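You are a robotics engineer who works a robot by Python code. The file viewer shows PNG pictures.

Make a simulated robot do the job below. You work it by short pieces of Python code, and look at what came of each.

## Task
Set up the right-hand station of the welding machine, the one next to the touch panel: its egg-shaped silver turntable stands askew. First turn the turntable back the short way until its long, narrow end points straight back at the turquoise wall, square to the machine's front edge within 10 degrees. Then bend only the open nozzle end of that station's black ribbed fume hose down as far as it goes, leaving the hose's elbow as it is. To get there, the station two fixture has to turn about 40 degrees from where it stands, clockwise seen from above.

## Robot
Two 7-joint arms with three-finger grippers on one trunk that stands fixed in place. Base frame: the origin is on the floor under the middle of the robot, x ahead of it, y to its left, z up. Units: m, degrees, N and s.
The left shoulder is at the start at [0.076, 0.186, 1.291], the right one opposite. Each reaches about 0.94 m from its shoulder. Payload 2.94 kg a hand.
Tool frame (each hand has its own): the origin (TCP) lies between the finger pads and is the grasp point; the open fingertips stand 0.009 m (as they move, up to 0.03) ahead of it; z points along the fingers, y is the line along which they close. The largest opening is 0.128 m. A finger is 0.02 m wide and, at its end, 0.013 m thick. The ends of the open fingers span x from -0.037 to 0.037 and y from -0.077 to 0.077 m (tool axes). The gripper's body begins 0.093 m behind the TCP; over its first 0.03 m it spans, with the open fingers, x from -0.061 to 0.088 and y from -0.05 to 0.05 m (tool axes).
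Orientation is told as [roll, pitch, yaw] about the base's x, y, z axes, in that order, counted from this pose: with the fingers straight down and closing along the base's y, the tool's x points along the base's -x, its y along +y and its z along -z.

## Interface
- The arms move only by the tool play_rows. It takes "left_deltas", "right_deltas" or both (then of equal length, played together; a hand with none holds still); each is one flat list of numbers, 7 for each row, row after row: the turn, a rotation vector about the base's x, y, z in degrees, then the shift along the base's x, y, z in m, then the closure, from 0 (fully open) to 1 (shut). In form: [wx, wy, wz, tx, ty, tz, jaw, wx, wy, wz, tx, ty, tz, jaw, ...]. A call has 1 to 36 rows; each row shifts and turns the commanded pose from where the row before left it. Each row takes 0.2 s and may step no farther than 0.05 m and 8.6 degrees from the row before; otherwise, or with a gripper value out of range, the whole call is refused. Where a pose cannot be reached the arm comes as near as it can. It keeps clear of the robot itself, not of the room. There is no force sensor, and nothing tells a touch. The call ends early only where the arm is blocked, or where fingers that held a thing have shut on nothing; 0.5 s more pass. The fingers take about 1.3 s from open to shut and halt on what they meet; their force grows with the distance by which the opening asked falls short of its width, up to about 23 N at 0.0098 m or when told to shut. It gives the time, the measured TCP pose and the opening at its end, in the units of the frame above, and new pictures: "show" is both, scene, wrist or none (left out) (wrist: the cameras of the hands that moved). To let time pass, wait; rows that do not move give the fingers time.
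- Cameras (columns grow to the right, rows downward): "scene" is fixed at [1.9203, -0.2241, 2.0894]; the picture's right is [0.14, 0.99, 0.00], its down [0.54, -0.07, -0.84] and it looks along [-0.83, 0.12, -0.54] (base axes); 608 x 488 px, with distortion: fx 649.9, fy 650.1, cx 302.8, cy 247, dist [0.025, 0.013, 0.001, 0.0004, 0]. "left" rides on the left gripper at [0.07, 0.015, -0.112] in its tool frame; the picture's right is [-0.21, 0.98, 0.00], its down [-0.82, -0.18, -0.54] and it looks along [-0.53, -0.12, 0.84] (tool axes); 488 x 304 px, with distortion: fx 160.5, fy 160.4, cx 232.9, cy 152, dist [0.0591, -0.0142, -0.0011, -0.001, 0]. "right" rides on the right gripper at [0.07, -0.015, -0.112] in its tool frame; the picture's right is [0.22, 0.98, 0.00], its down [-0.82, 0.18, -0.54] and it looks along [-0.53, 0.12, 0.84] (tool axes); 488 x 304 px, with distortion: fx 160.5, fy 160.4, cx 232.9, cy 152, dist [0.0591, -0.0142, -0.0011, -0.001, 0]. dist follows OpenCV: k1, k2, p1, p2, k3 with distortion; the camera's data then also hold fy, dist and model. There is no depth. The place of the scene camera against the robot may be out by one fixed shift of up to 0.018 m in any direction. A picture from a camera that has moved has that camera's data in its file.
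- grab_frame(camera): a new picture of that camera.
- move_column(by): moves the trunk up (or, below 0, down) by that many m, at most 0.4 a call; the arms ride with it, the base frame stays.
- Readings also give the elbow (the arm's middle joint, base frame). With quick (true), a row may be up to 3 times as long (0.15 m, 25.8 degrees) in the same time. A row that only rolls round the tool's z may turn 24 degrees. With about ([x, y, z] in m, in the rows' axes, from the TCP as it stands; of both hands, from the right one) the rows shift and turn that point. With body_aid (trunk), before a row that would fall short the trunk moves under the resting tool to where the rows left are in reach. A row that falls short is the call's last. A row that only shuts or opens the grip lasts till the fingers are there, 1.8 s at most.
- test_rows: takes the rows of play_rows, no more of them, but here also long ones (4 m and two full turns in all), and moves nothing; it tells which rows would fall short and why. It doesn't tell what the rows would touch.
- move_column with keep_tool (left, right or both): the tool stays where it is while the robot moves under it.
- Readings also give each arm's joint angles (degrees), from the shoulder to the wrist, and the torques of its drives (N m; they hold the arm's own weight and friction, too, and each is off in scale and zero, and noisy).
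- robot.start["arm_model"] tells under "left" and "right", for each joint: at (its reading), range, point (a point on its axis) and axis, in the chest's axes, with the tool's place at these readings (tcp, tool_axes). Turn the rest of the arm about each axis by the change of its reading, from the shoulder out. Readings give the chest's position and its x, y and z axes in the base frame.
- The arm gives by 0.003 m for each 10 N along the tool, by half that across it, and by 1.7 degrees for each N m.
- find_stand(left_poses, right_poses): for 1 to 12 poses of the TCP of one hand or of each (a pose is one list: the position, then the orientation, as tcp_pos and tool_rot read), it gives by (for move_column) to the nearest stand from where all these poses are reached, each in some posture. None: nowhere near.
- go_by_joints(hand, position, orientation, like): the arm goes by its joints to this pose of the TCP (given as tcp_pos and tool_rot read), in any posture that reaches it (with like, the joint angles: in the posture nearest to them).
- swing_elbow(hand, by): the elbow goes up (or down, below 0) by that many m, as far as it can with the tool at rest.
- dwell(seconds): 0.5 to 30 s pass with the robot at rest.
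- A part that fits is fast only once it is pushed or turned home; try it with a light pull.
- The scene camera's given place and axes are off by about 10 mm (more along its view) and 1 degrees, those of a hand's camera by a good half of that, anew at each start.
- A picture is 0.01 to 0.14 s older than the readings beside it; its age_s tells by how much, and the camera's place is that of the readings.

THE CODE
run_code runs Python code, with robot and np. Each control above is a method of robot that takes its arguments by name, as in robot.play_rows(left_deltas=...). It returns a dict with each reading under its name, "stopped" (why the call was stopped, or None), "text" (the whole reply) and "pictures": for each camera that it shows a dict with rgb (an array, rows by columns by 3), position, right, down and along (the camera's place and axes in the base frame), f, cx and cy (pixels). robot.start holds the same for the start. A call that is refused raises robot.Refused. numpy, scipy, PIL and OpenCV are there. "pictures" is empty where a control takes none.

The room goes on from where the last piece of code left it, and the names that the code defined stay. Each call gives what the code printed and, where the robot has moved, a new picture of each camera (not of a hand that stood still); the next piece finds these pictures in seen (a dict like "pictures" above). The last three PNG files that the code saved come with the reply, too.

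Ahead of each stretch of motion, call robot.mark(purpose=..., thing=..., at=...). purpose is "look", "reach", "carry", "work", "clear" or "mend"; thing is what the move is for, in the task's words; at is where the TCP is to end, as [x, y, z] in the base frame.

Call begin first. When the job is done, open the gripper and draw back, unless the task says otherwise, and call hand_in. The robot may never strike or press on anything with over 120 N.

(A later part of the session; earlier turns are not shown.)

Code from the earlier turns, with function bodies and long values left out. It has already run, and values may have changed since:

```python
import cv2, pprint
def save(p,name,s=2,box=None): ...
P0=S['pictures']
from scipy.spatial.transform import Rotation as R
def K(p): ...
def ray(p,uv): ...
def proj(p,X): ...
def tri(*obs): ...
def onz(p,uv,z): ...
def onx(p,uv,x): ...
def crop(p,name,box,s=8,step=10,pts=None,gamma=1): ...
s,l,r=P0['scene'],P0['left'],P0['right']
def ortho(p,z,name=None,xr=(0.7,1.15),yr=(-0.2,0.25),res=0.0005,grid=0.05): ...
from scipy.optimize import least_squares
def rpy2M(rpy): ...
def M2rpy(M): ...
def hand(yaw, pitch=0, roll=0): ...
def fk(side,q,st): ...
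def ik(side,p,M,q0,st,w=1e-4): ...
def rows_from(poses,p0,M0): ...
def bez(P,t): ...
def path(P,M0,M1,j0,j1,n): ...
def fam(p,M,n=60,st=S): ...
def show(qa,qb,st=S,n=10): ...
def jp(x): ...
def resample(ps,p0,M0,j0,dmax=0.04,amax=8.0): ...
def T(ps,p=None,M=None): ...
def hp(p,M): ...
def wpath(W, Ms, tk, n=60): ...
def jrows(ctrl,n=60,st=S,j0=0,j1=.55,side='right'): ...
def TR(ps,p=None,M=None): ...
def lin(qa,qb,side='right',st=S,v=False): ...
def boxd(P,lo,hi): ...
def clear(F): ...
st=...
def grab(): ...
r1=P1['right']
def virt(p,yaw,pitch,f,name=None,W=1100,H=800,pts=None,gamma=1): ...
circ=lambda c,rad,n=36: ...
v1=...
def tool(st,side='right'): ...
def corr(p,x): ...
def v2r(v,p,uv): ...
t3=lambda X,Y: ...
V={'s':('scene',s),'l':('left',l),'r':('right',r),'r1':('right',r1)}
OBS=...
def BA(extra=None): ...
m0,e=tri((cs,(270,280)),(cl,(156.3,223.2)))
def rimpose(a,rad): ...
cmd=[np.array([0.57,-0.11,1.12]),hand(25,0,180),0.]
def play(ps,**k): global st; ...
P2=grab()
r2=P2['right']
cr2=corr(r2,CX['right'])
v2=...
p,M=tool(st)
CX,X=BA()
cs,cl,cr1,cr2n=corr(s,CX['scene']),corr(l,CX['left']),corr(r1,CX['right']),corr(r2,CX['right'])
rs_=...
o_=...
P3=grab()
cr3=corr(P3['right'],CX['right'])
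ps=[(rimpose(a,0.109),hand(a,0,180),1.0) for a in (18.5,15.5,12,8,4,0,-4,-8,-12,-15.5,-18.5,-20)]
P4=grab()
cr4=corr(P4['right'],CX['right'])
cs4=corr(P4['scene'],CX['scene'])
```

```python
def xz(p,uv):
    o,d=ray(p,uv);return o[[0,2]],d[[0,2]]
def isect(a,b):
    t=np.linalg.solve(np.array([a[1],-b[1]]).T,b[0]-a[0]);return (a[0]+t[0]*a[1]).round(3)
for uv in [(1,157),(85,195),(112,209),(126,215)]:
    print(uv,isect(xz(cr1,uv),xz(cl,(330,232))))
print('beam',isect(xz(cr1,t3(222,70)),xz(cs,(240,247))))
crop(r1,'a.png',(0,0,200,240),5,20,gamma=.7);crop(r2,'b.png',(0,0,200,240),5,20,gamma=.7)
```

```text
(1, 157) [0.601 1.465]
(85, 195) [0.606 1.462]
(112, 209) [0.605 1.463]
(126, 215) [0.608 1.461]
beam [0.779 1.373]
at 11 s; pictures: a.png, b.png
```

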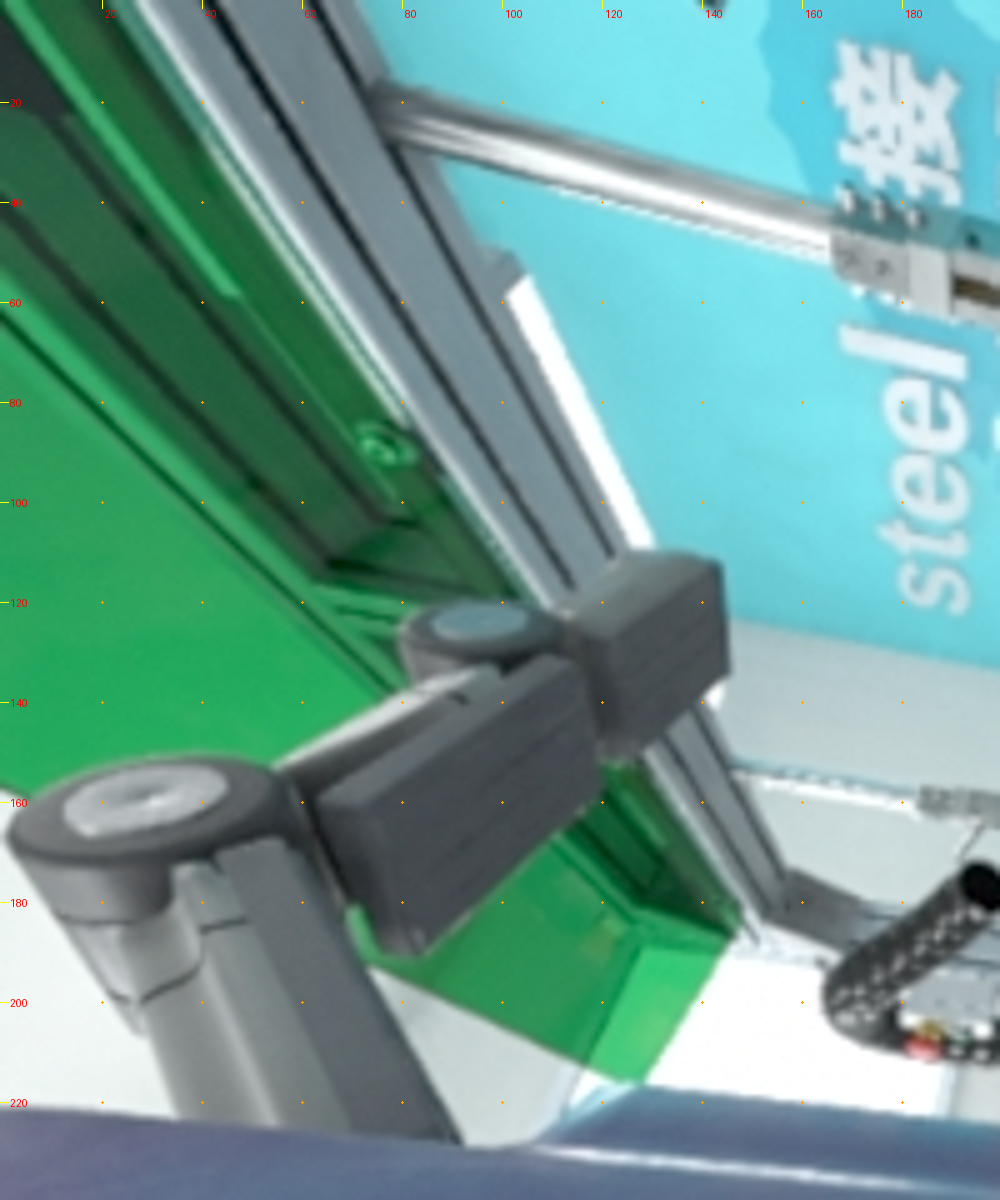

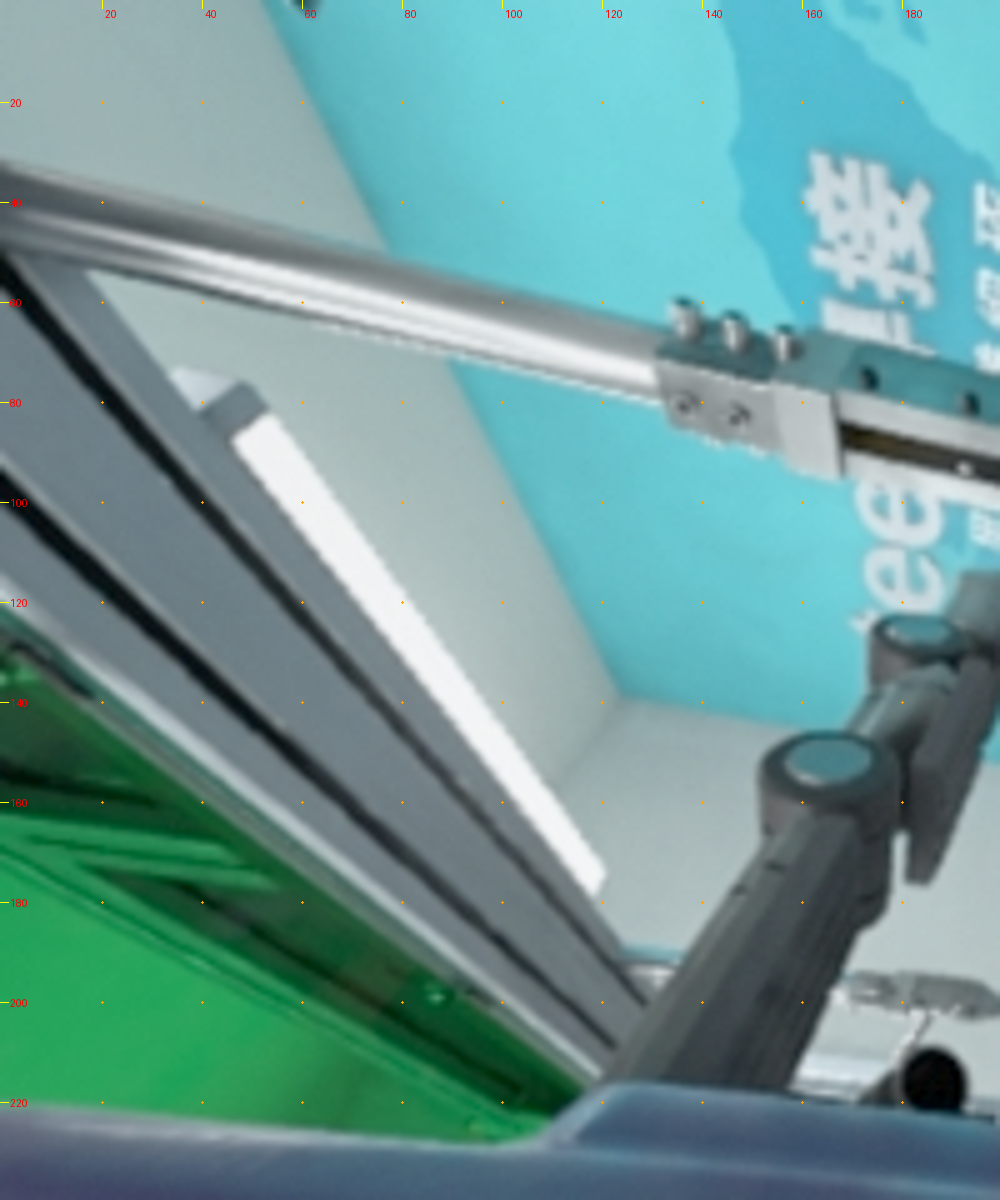

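```python
pa=rimpose(-20,0.15);Ma=hand(-20,0,180)
pS=np.array([0.70,-0.05,1.345]);MS=hand(-45,0,180)
ps1=[(cmd[0],cmd[1],0.7)]+path([cmd[0],pa],Ma,Ma,.7,.7,2)
ps2=path([pa,(0.67,0.055,1.14),(0.665,0.0,1.3),pS],Ma,MS,.7,1.0,10)
print(TR(ps1+ps2,cmd[0],cmd[1]), max(np.linalg.norm(np.diff([x[0] for x in ps2],axis=0),axis=1)))
robot.mark(purpose='clear',thing='egg-shaped silver turntable',at=[float(x) for x in pa])
play(ps1)
robot.mark(purpose='reach',thing='nozzle end of the black ribbed fume hose',at=[0.775,-0.13,1.345])
play(ps2)
P5=grab();cr5=corr(P5['right'],CX['right']);cs5=corr(P5['scene'],CX['scene'])
v5=virt(cr5,-30,15,800,'a.png',gamma=.55,pts=[m0,(0.865,-0.232,1.21),(0.905,-0.38,1.205)]);ortho(cs5,1.129,'b.png')
```

```text
every row is in reach 0.031483823802465095
None {'right_tcp_pos': [0.7148, 0.0398, 1.1176], 'right_tool_rot': [-89.9, 0.0, 70.2], 'right_finger_gap': 0.0379, 'right_joint angles': [75.8, 17.5, -54.1, 90.4, -37.5, -95.2, -13.3], 'right_joint torques': [24.79, 1.59, 7.73, 5.45, -1.89, 0.51, 0.01], 'right_elbow': [0.3836, -0.1944, 1.0598]} [0.0378, 0.0003, 1.264]
None {'right_tcp_pos': [0.6985, -0.0509, 1.3457], 'right_tool_rot': [-89.7, 0.1, 44.8], 'right_finger_gap': 0.0, 'right_joint angles': [86.5, 0.9, -18.1, 86.8, -64.4, -100.7, -49.3], 'right_joint torques': [26.61, 2.47, 2.54, 5.85, -1.24, 1.35, -0.02], 'right_elbow': [0.3961, -0.0838, 1.1125]} [0.0377, 0.0003, 1.2638]
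at 17 s; pictures: scene, right, a.png, b.png
```

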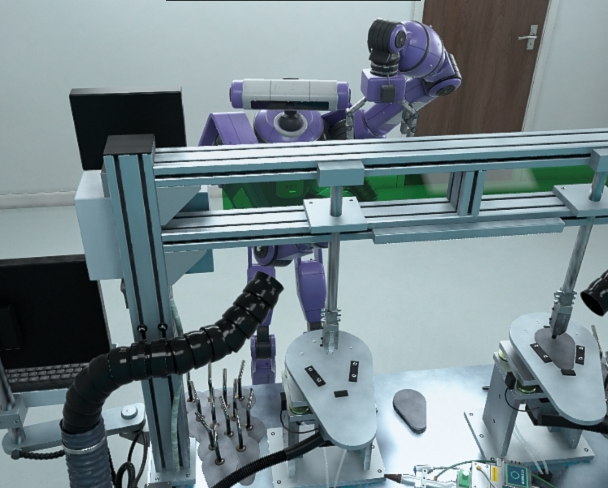

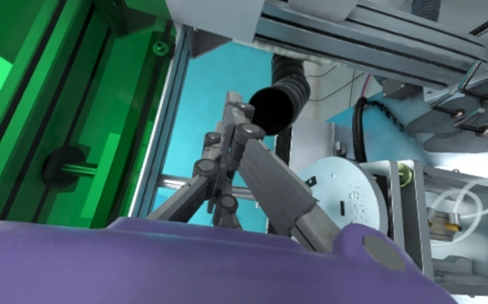

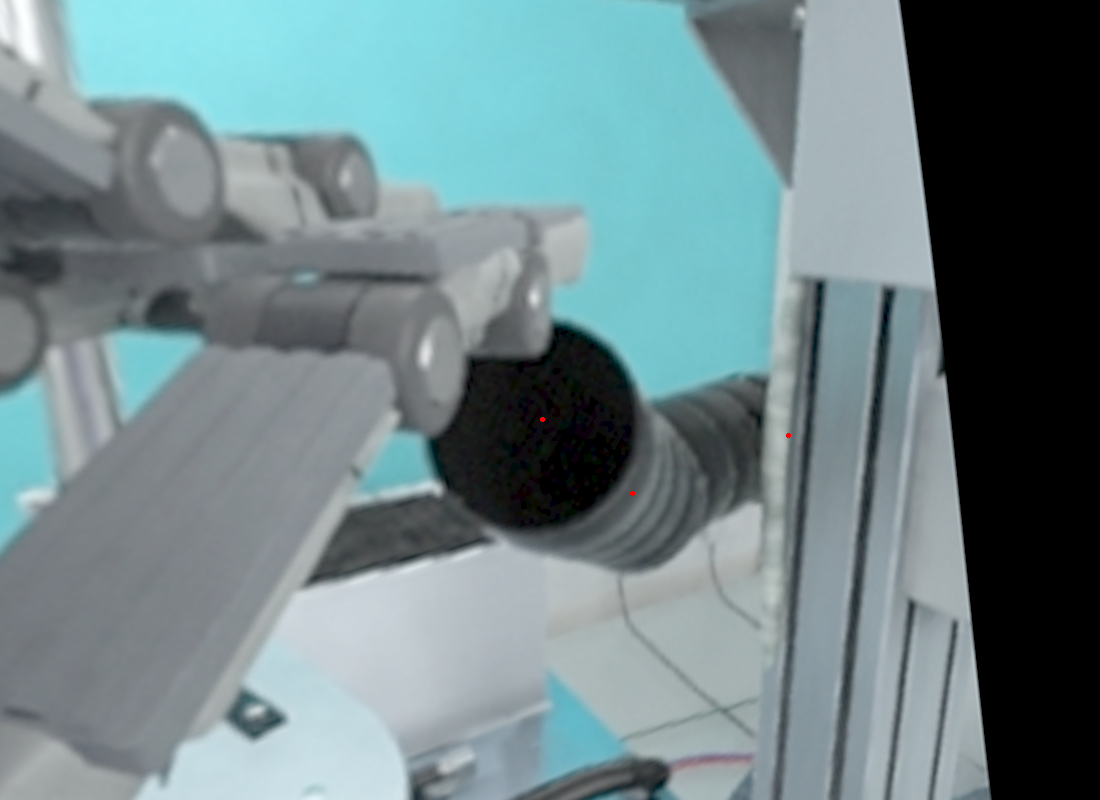

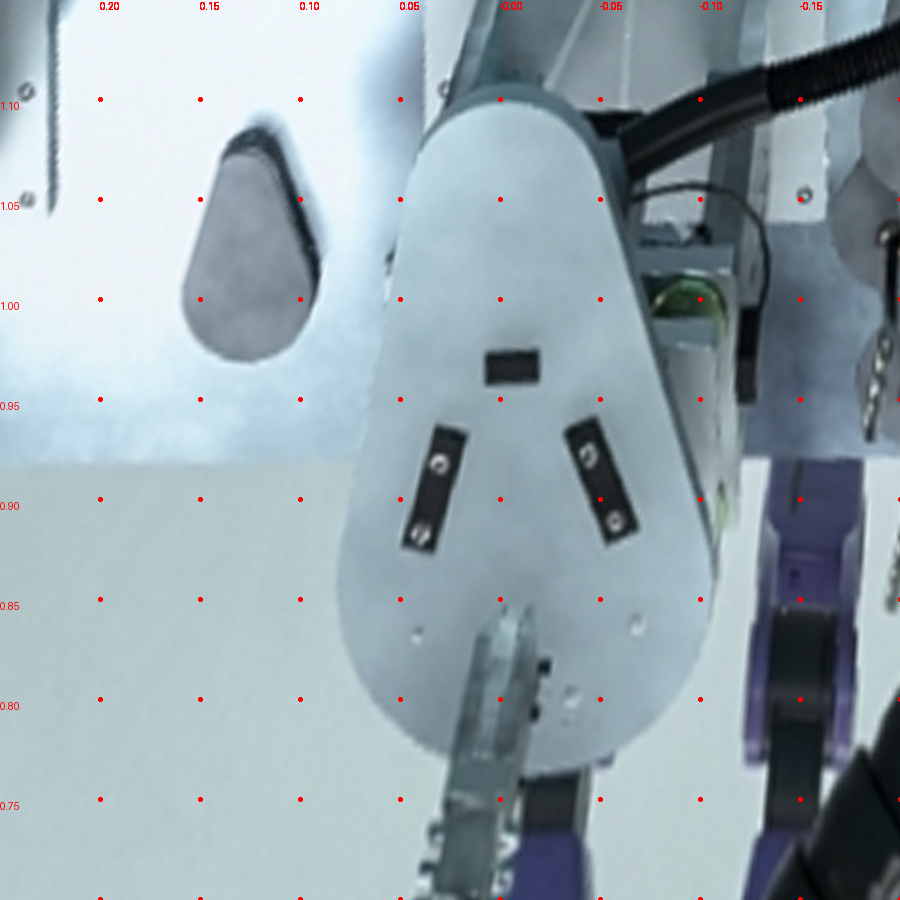

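```python
m0,e=tri((cs,(270,280)),(cl,(156.3,223.2)),(v5,(533,424)));print(m0,e)
h0,e=tri((cs,(225,338)),(v5,(628,497)));print(h0,e)
d=m0-h0;print(np.linalg.norm(d),np.degrees(np.arctan2(d[1],d[0])),np.degrees(np.arcsin(d[2]/np.linalg.norm(d))))
def ring(c,n,rad,k=24):
    n=n/np.linalg.norm(n);a=np.cross(n,[0,0,1.]);a/=np.linalg.norm(a);b=np.cross(n,a)
    return np.array([c+rad*(np.cos(t)*a+np.sin(t)*b) for t in np.linspace(0,2*np.pi,k,endpoint=False)])
pts=np.vstack([ring(m0,d,.0335),ring(h0,d,.035)])
virt(cr5,-32,16,1300,'a.png',gamma=.45,pts=pts);crop(cs5,'b.png',(150,250,310,400),7,pts=proj(cs5,pts),gamma=.55)
cl5=corr(P5['left'],CX['left']);virt(cl5,-38,35,500,'c.png',gamma=.7,pts=pts)
```

```text
[ 0.7754 -0.1299  1.2846] [0.0007, 0.0024, 0.0017]
[ 0.8642 -0.23    1.2092] [0.0008, 0.0008]
0.1535923500699172 131.5766453893907 29.400401988275576
at 17 s; pictures: a.png, b.png, c.png
```

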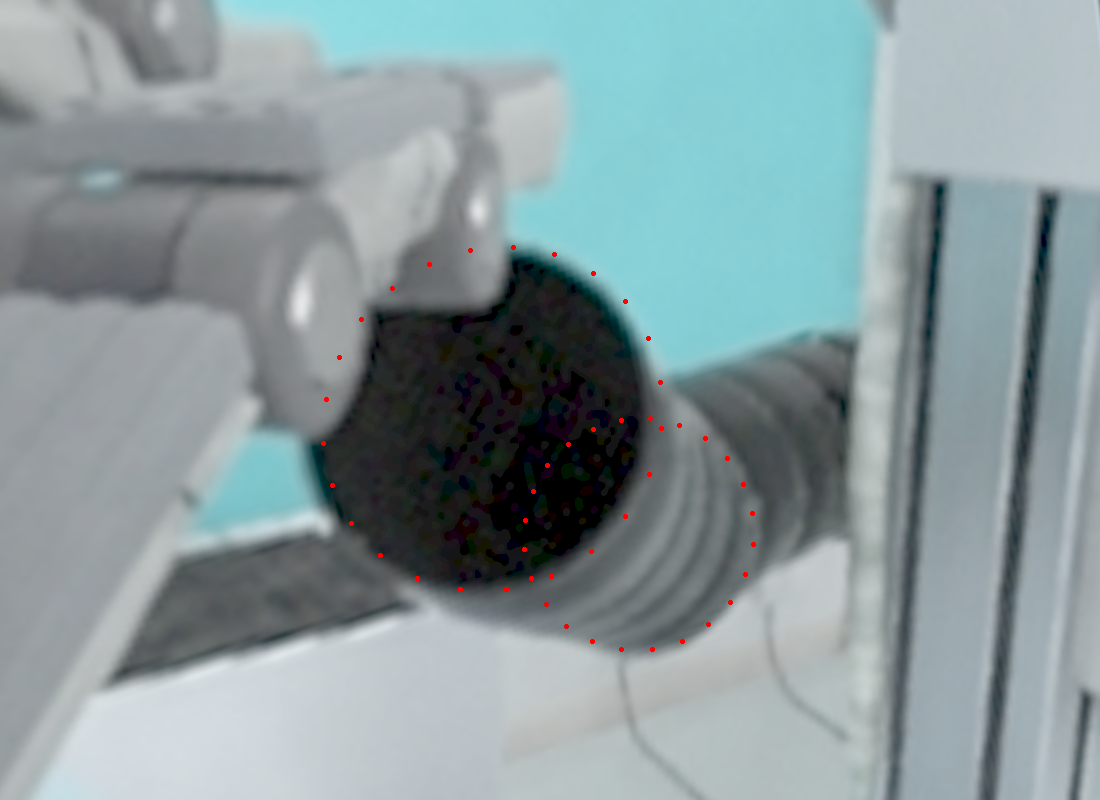

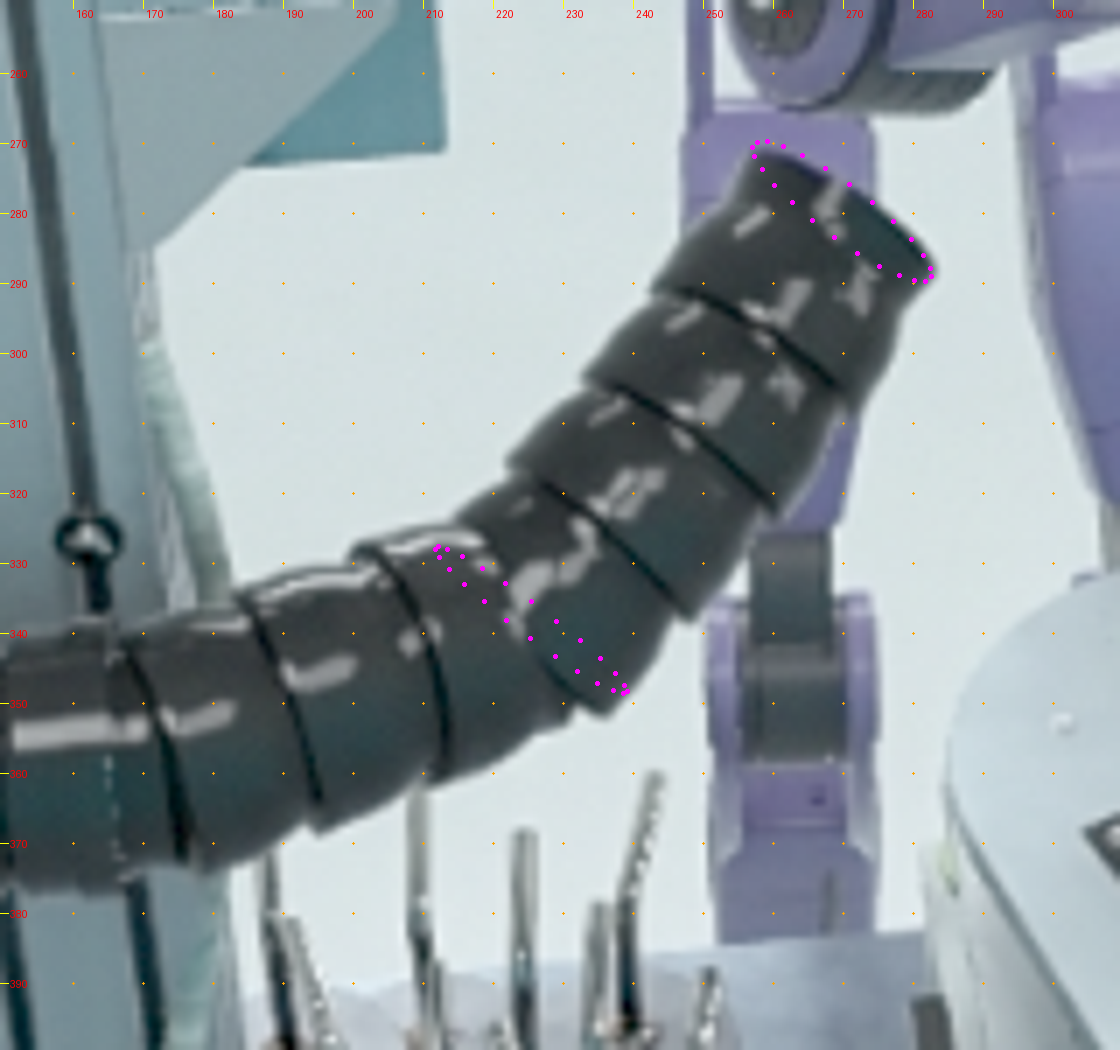

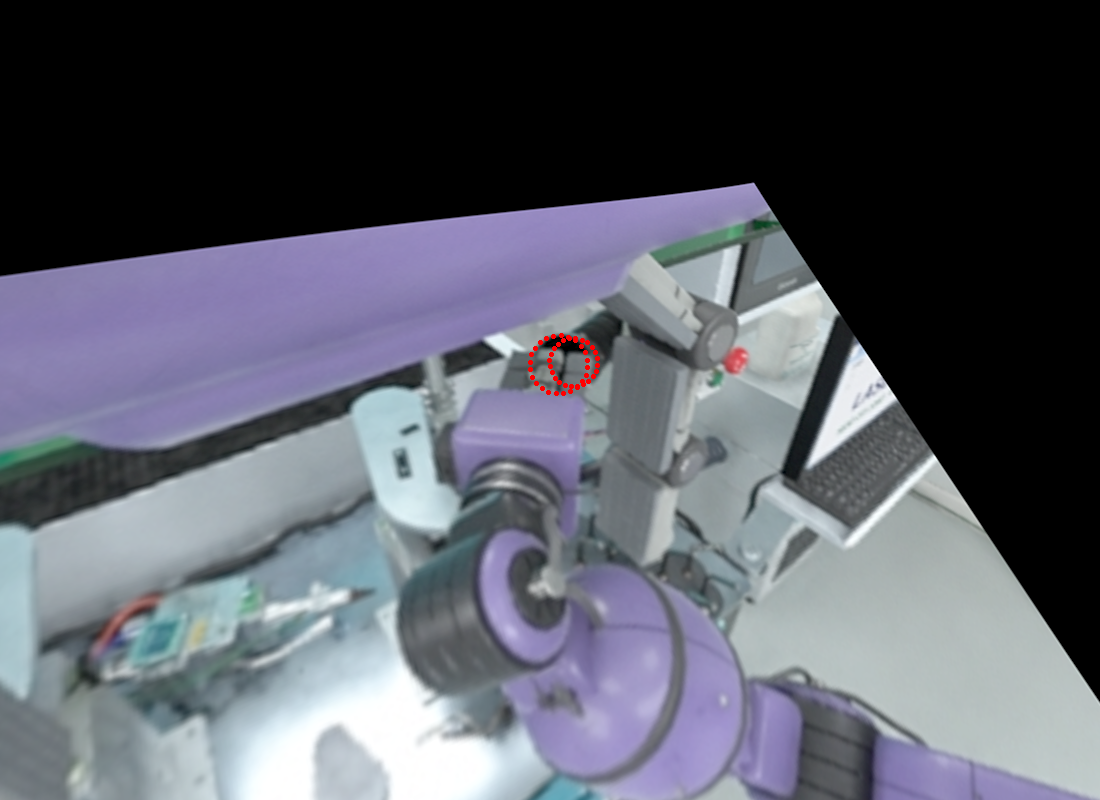

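```python
az=np.radians(131.6);u=np.array([np.cos(az),np.sin(az),0]);Z=np.array([0,0,1.])
def pushp(th,s_=0.14,h=0.039):
    t=np.radians(th);return h0+u*(s_*np.cos(t)-h*np.sin(t))+Z*(s_*np.sin(t)+h*np.cos(t)+0.014)+np.array([0.001,0.001,0])
MP=hand(-47,0,180)
top=pushp(29.4)+[0,0,0.004]
ps=path([cmd[0],top*[1,1,0]+[0,0,1.35]+0.01*u,top*[1,1,0]+[0,0,1.35],top],cmd[1],MP,1,1,24)
ps=resample(ps,cmd[0],cmd[1],1,0.02)
ps2=[(pushp(t),MP,1.0) for t in (27,24,20,16,12,9)]
print([x[0].round(3) for x in ps+ps2]);tx=TR(ps+ps2,cmd[0],cmd[1]);print(tx)
assert 'every row' in tx
robot.mark(purpose='reach',thing='nozzle end of the black ribbed fume hose',at=[float(x) for x in top])
play(ps);tq_free=np.array(st['right_joint torques'])
robot.mark(purpose='work',thing='nozzle end of the black ribbed fume hose',at=[float(x) for x in pushp(9)])
play(ps2)
def noz(th):
    t=np.radians(th);d=u*np.cos(t)+Z*np.sin(t);return np.vstack([ring(h0+0.1536*d,d,.0335),ring(h0,d,.035)])
def look(th):
    P=grab();c=corr(P['right'],CX['right']);sc=corr(P['scene'],CX['scene']);pts=noz(th)
    v=virt(c,-20,15,600,'a.png',gamma=.55,pts=pts);crop(sc,'b.png',(130,250,330,410),6,pts=proj(sc,pts),gamma=.55)
    a=cv2.cvtColor(P0['scene']['rgb'],cv2.COLOR_RGB2GRAY);b=cv2.cvtColor(sc['rgb'],cv2.COLOR_RGB2GRAY)
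    crop({'rgb':np.dstack([a,b,b])},'c.png',(50,250,330,460),5,gamma=.6)
    return P,v,sc
P6,v6,cs6=look(9)
```

```text
[array([ 0.713, -0.064,  1.346]), array([ 0.726, -0.077,  1.346]), array([ 0.739, -0.091,  1.347]), array([ 0.752, -0.105,  1.348]), array([ 0.765, -0.118,  1.348]), array([ 0.778, -0.132,  1.347]), array([ 0.791, -0.145,  1.344]), array([ 0.797, -0.152,  1.33 ]), array([ 0.794, -0.149,  1.322]), array([ 0.791, -0.145,  1.316]), array([ 0.787, -0.141,  1.308]), array([ 0.783, -0.136,  1.299]), array([ 0.78 , -0.133,  1.29 ]), array([ 0.777, -0.13 ,  1.284])]
every row is in reach
None {'right_tcp_pos': [0.798, -0.1516, 1.3308], 'right_tool_rot': [-89.7, 0.0, 43.1], 'right_finger_gap': 0.0, 'right_joint angles': [87.4, 9.5, -10.3, 74.3, -57.8, -87.4, -41.7], 'right_joint torques': [28.97, 6.22, 2.57, 7.15, -1.3, 1.23, -0.05], 'right_elbow': [0.4157, -0.1354, 1.1296]} [0.038, 0.0002, 1.2638]
None {'right_tcp_pos': [0.7759, -0.1285, 1.286], 'right_tool_rot': [-89.8, -0.2, 43.3], 'right_finger_gap': 0.0, 'right_joint angles': [82.1, 7.0, -13.2, 78.0, -60.8, -89.2, -39.2], 'right_joint torques': [25.86, 5.03, 3.26, 6.89, -1.26, 0.57, -0.17], 'right_elbow': [0.3985, -0.1308, 1.0939]} [0.0376, 0.0006, 1.2638]
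at 23 s; pictures: scene, right, a.png, b.png, c.png
```

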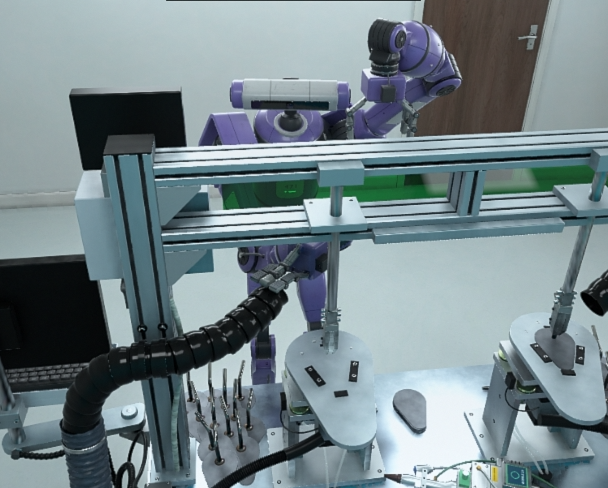

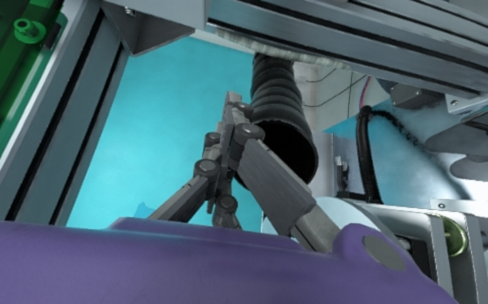

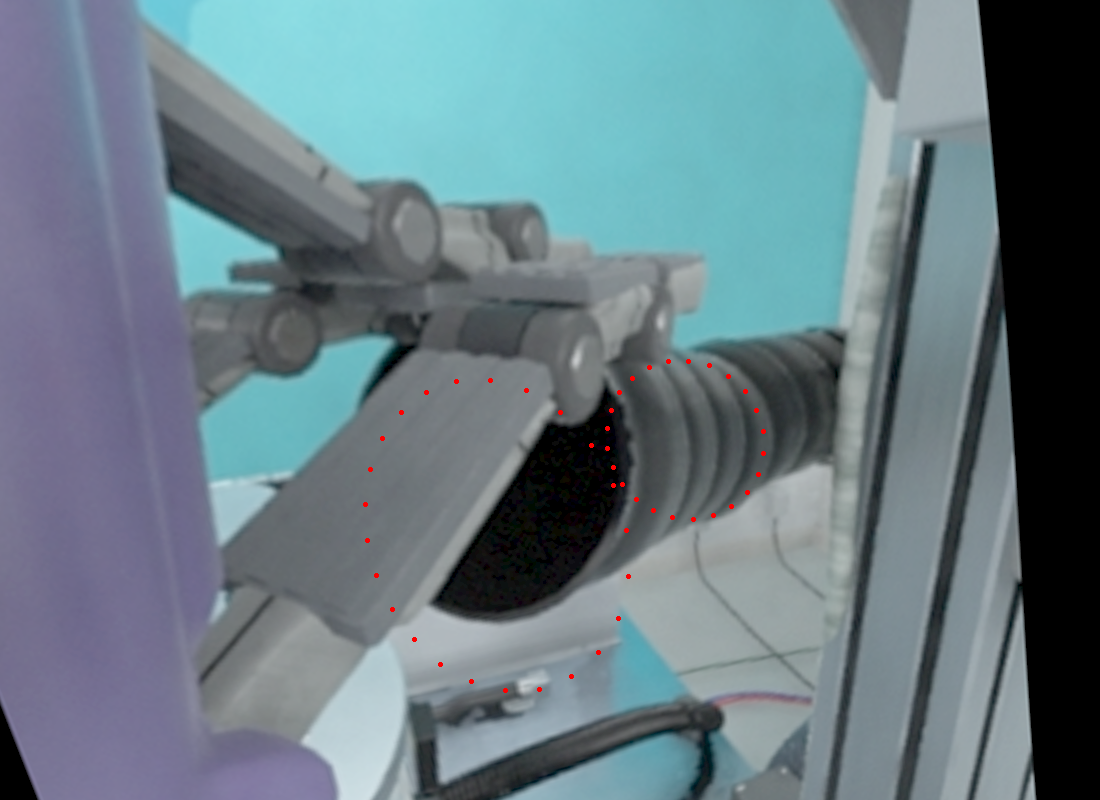

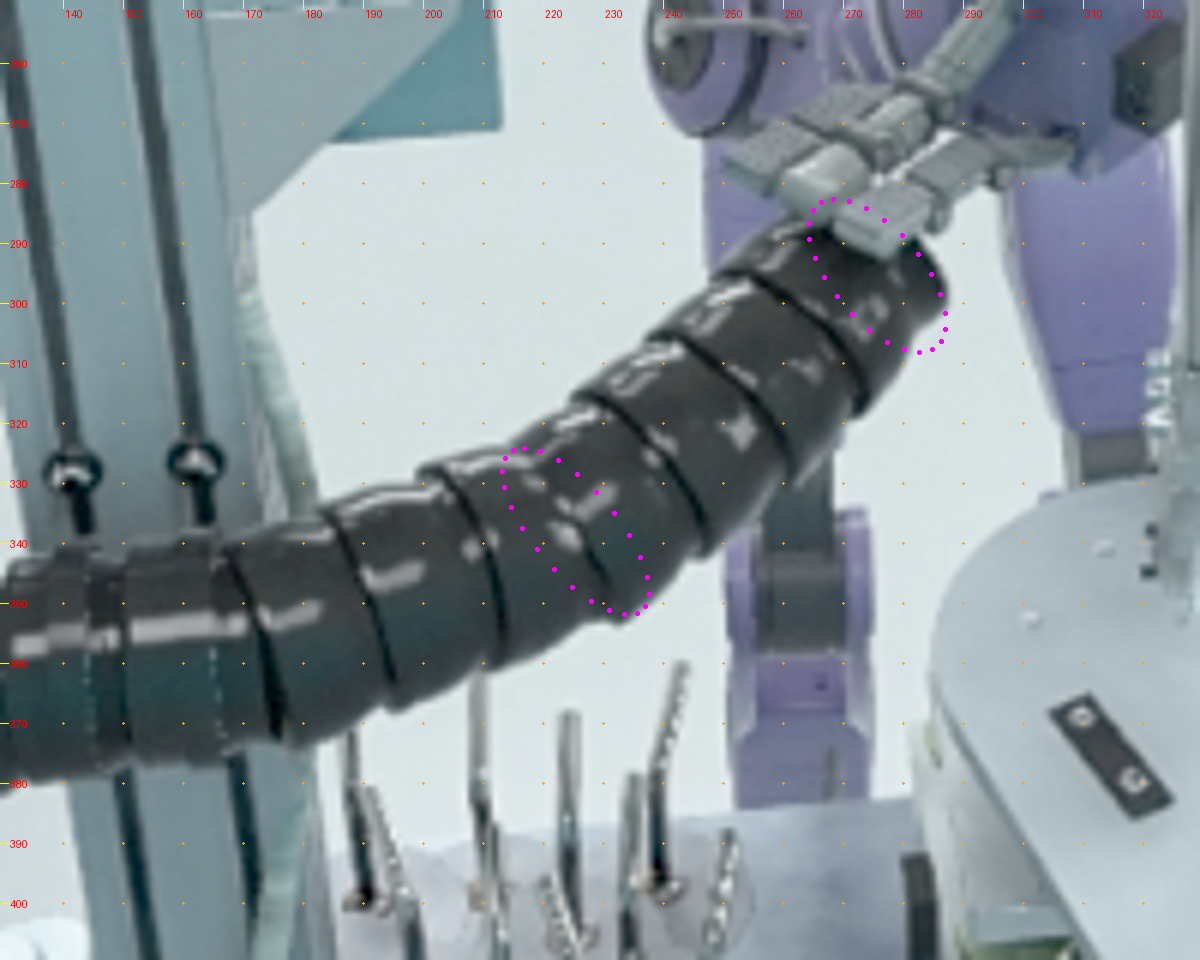

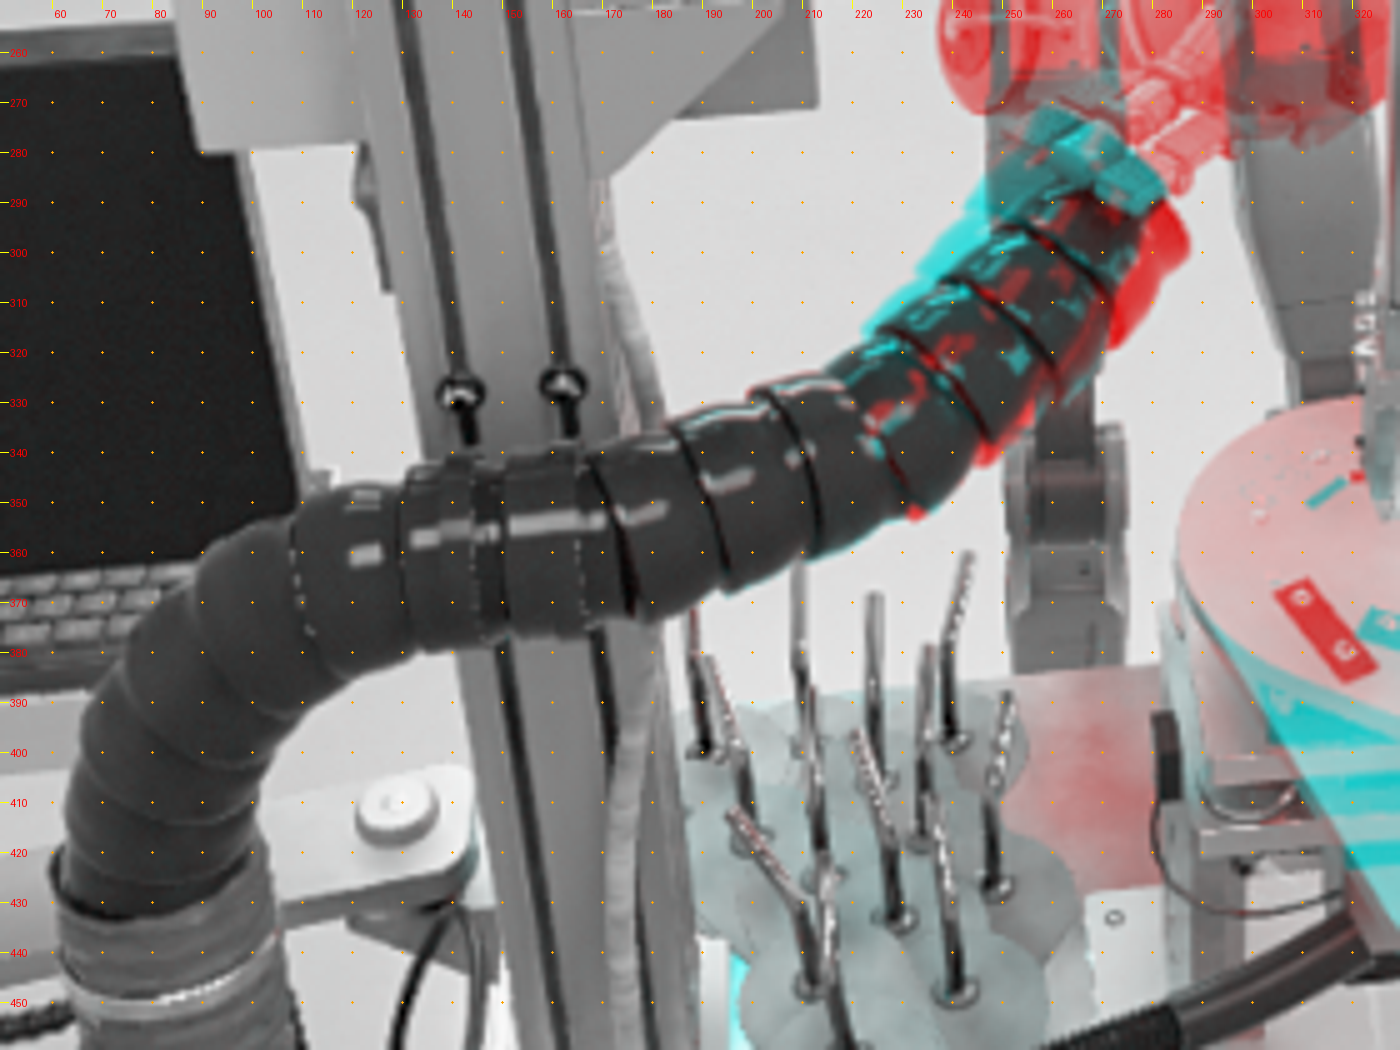

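```python
p,M=tool(st)
for n,uv in [('kn1',(660,322)),('kn1 bot',(655,362)),('kn2',(584,362)),('tip top',(704,258)),('tip bot',(700,308))]:
    o,d=ray(v6,uv);o=M.T@(o-p);d=M.T@d;print(n,(o+d*(0.037-o[0])/d[0]).round(4))
def gray(p): return cv2.cvtColor(p['rgb'],cv2.COLOR_RGB2GRAY).astype(np.float32)
def shift(pa,pb,box):
    a=gray(pa)[box[1]:box[3],box[0]:box[2]];b=gray(pb)[box[1]:box[3],box[0]:box[2]]
    w=np.eye(2,3,dtype=np.float32);_,w=cv2.findTransformECC(a,b,w,cv2.MOTION_TRANSLATION,(3,100,1e-6),None,1);return w[:,2].round(2)
EB=(182,320,212,358)
print('elbow px',shift(s,P6['scene'],EB),shift(s,P5['scene'],EB))
E0=np.array([0.905,-0.335,1.21]);pe=np.array([0.893,-0.285,1.21])
print('px per deg',proj(cs,E0+R.from_euler('z',1,degrees=True).apply(pe-E0))-proj(cs,pe))
P6,v6,cs6=look(13.7)
```

```text
kn1 [ 0.037   0.005  -0.0141]
kn1 bot [ 0.037   0.0117 -0.0159]
kn2 [ 0.037   0.0063 -0.0467]
tip top [ 0.037 -0.005  0.016]
tip bot [0.037  0.0054 0.0155]
elbow px [-0.15 -0.18] [-0.03  0.02]
px per deg [[-0.10967591 -0.28187288]]
at 26 s; pictures: a.png, b.png, c.png
```

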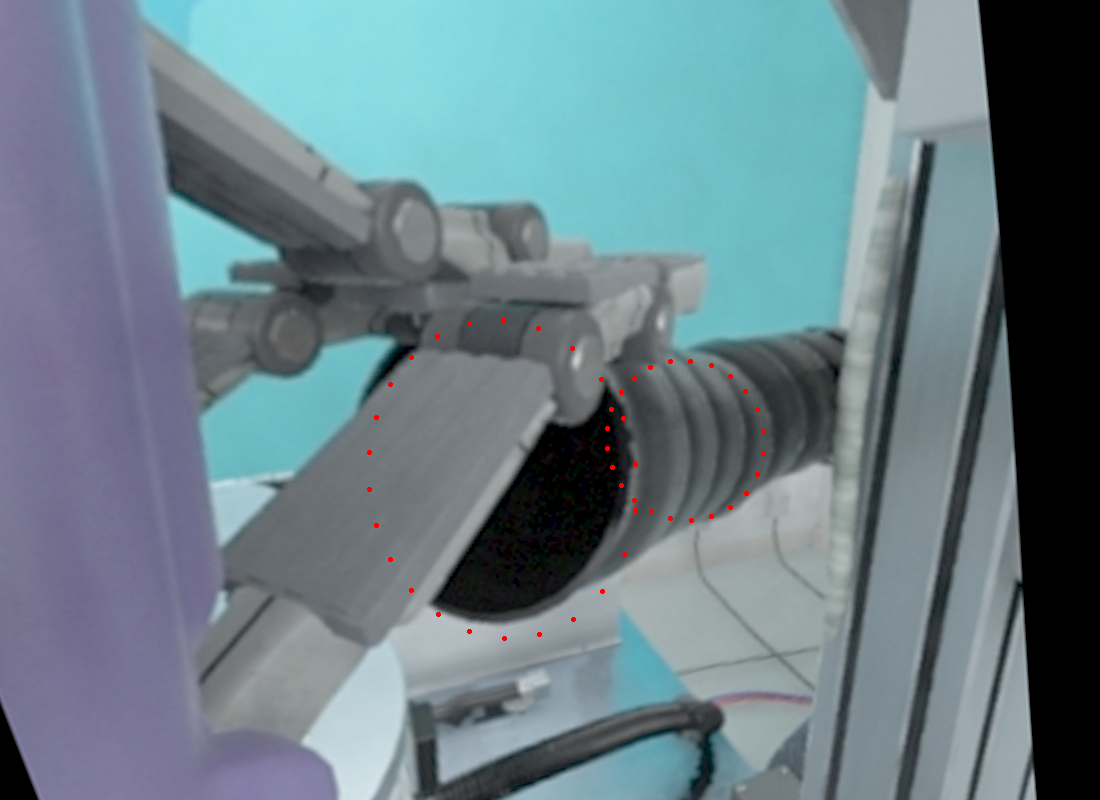

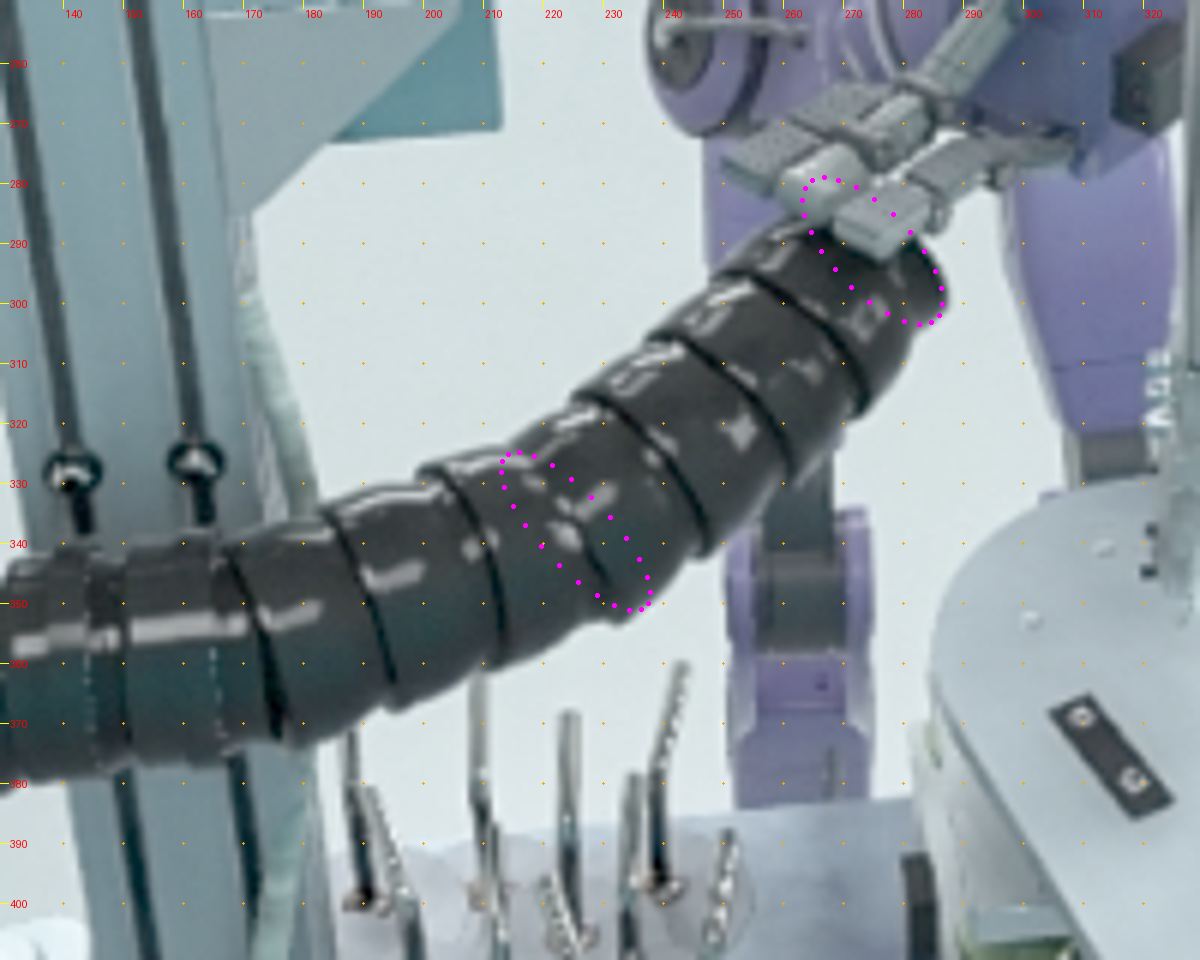

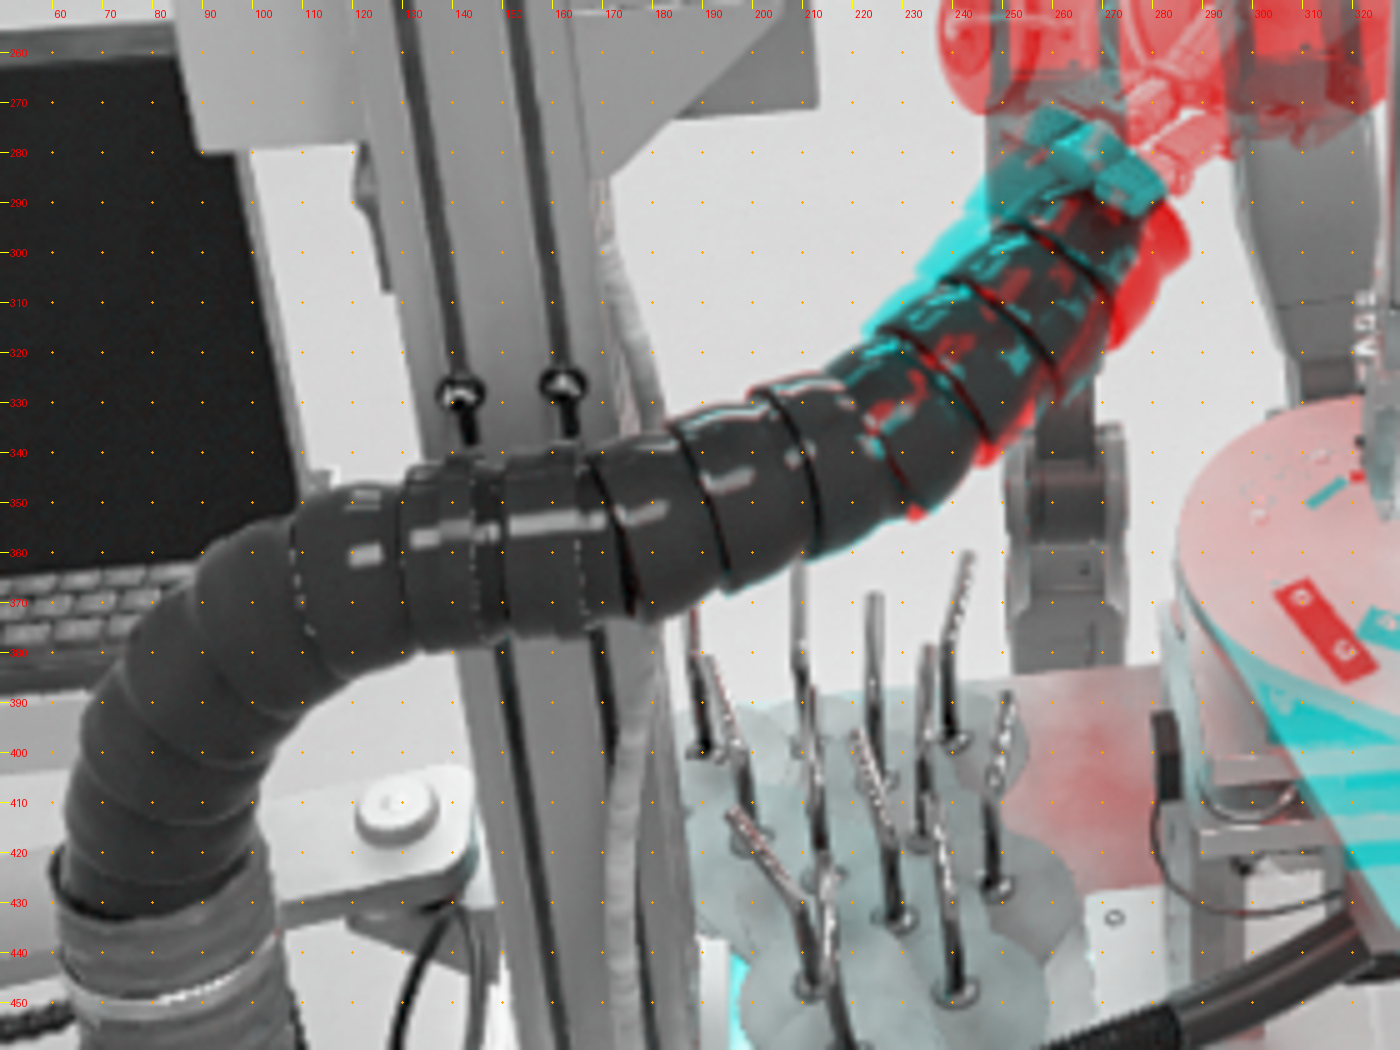

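```python
lat=np.array([u[1],-u[0],0])
print('now',(cmd[0]-h0)@u,(cmd[0]-h0)@lat,cmd[0][2]-h0[2])
def pp2(th,s_=0.139,h=0.042,la=0.003):
    t=np.radians(th);return h0+u*(s_*np.cos(t)-h*np.sin(t))+Z*(s_*np.sin(t)+h*np.cos(t))+lat*la
def edge(p):
    g=gray(p);out=[]
    for x in (255,265,275):
        col=g[300:400,x];dark=np.where(col<28)[0];out.append(int(dark.max())+300 if len(dark) else None)
    return out
robot.mark(purpose='work',thing='nozzle end of the black ribbed fume hose',at=[float(x) for x in pp2(-8)])
def step(ps):
    global st
    st=robot.play_rows(right_deltas=rows_from(ps,cmd[0],cmd[1]));cmd[:]=[np.array(ps[-1][0]),ps[-1][1],ps[-1][2]]
    dv=np.array(st['right_tcp_pos'])-cmd[0];print(st['stopped'],st['right_tcp_pos'],dv.round(4),st['right_tool_rot'],st['right_joint torques'],st['right_finger_gap']);return dv
dv=step([(pp2(t,s_),MP,1.0) for t,s_ in ((11.5,.143),(8,.1415),(4.5,.14),(1,.139))]);th=1
while dv[2]<0.004 and not st['stopped'] and th>-7:
    th-=3;dv=step([(pp2(th),MP,1.0)])
print(th)
P7,v7,cs7=look(th);print('elbow px',shift(s,P7['scene'],EB))
```

```text
now 0.1322592954245966 0.0014117243031507621 0.07442067038884259
None [0.7738, -0.1236, 1.2544] [-0.0009  0.001   0.0008] [-89.7, -0.1, 43.2] [25.27, 3.97, 3.19, 6.6, -1.25, 0.41, -0.09] 0.0
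None [0.7736, -0.1225, 1.2479] [0.0004 0.0005 0.0016] [-89.7, -0.1, 43.2] [24.74, 4.5, 2.79, 6.63, -1.07, 0.33, -0.11] 0.0
None [0.7722, -0.1217, 1.2408] [0.0001 0.     0.0019] [-90.1, -0.2, 43.3] [24.2, 3.8, 2.35, 6.26, -1.11, 0.43, -0.05] 0.0
None [0.7715, -0.1195, 1.2323] [0.0003 0.0012 0.0009] [-90.2, -0.3, 43.2] [23.48, 3.2, 3.01, 6.47, -0.95, -0.08, -0.02] 0.0
-8
elbow px [-0.14 -0.25]
at 30 s; pictures: scene, right, a.png, b.png, c.png
```

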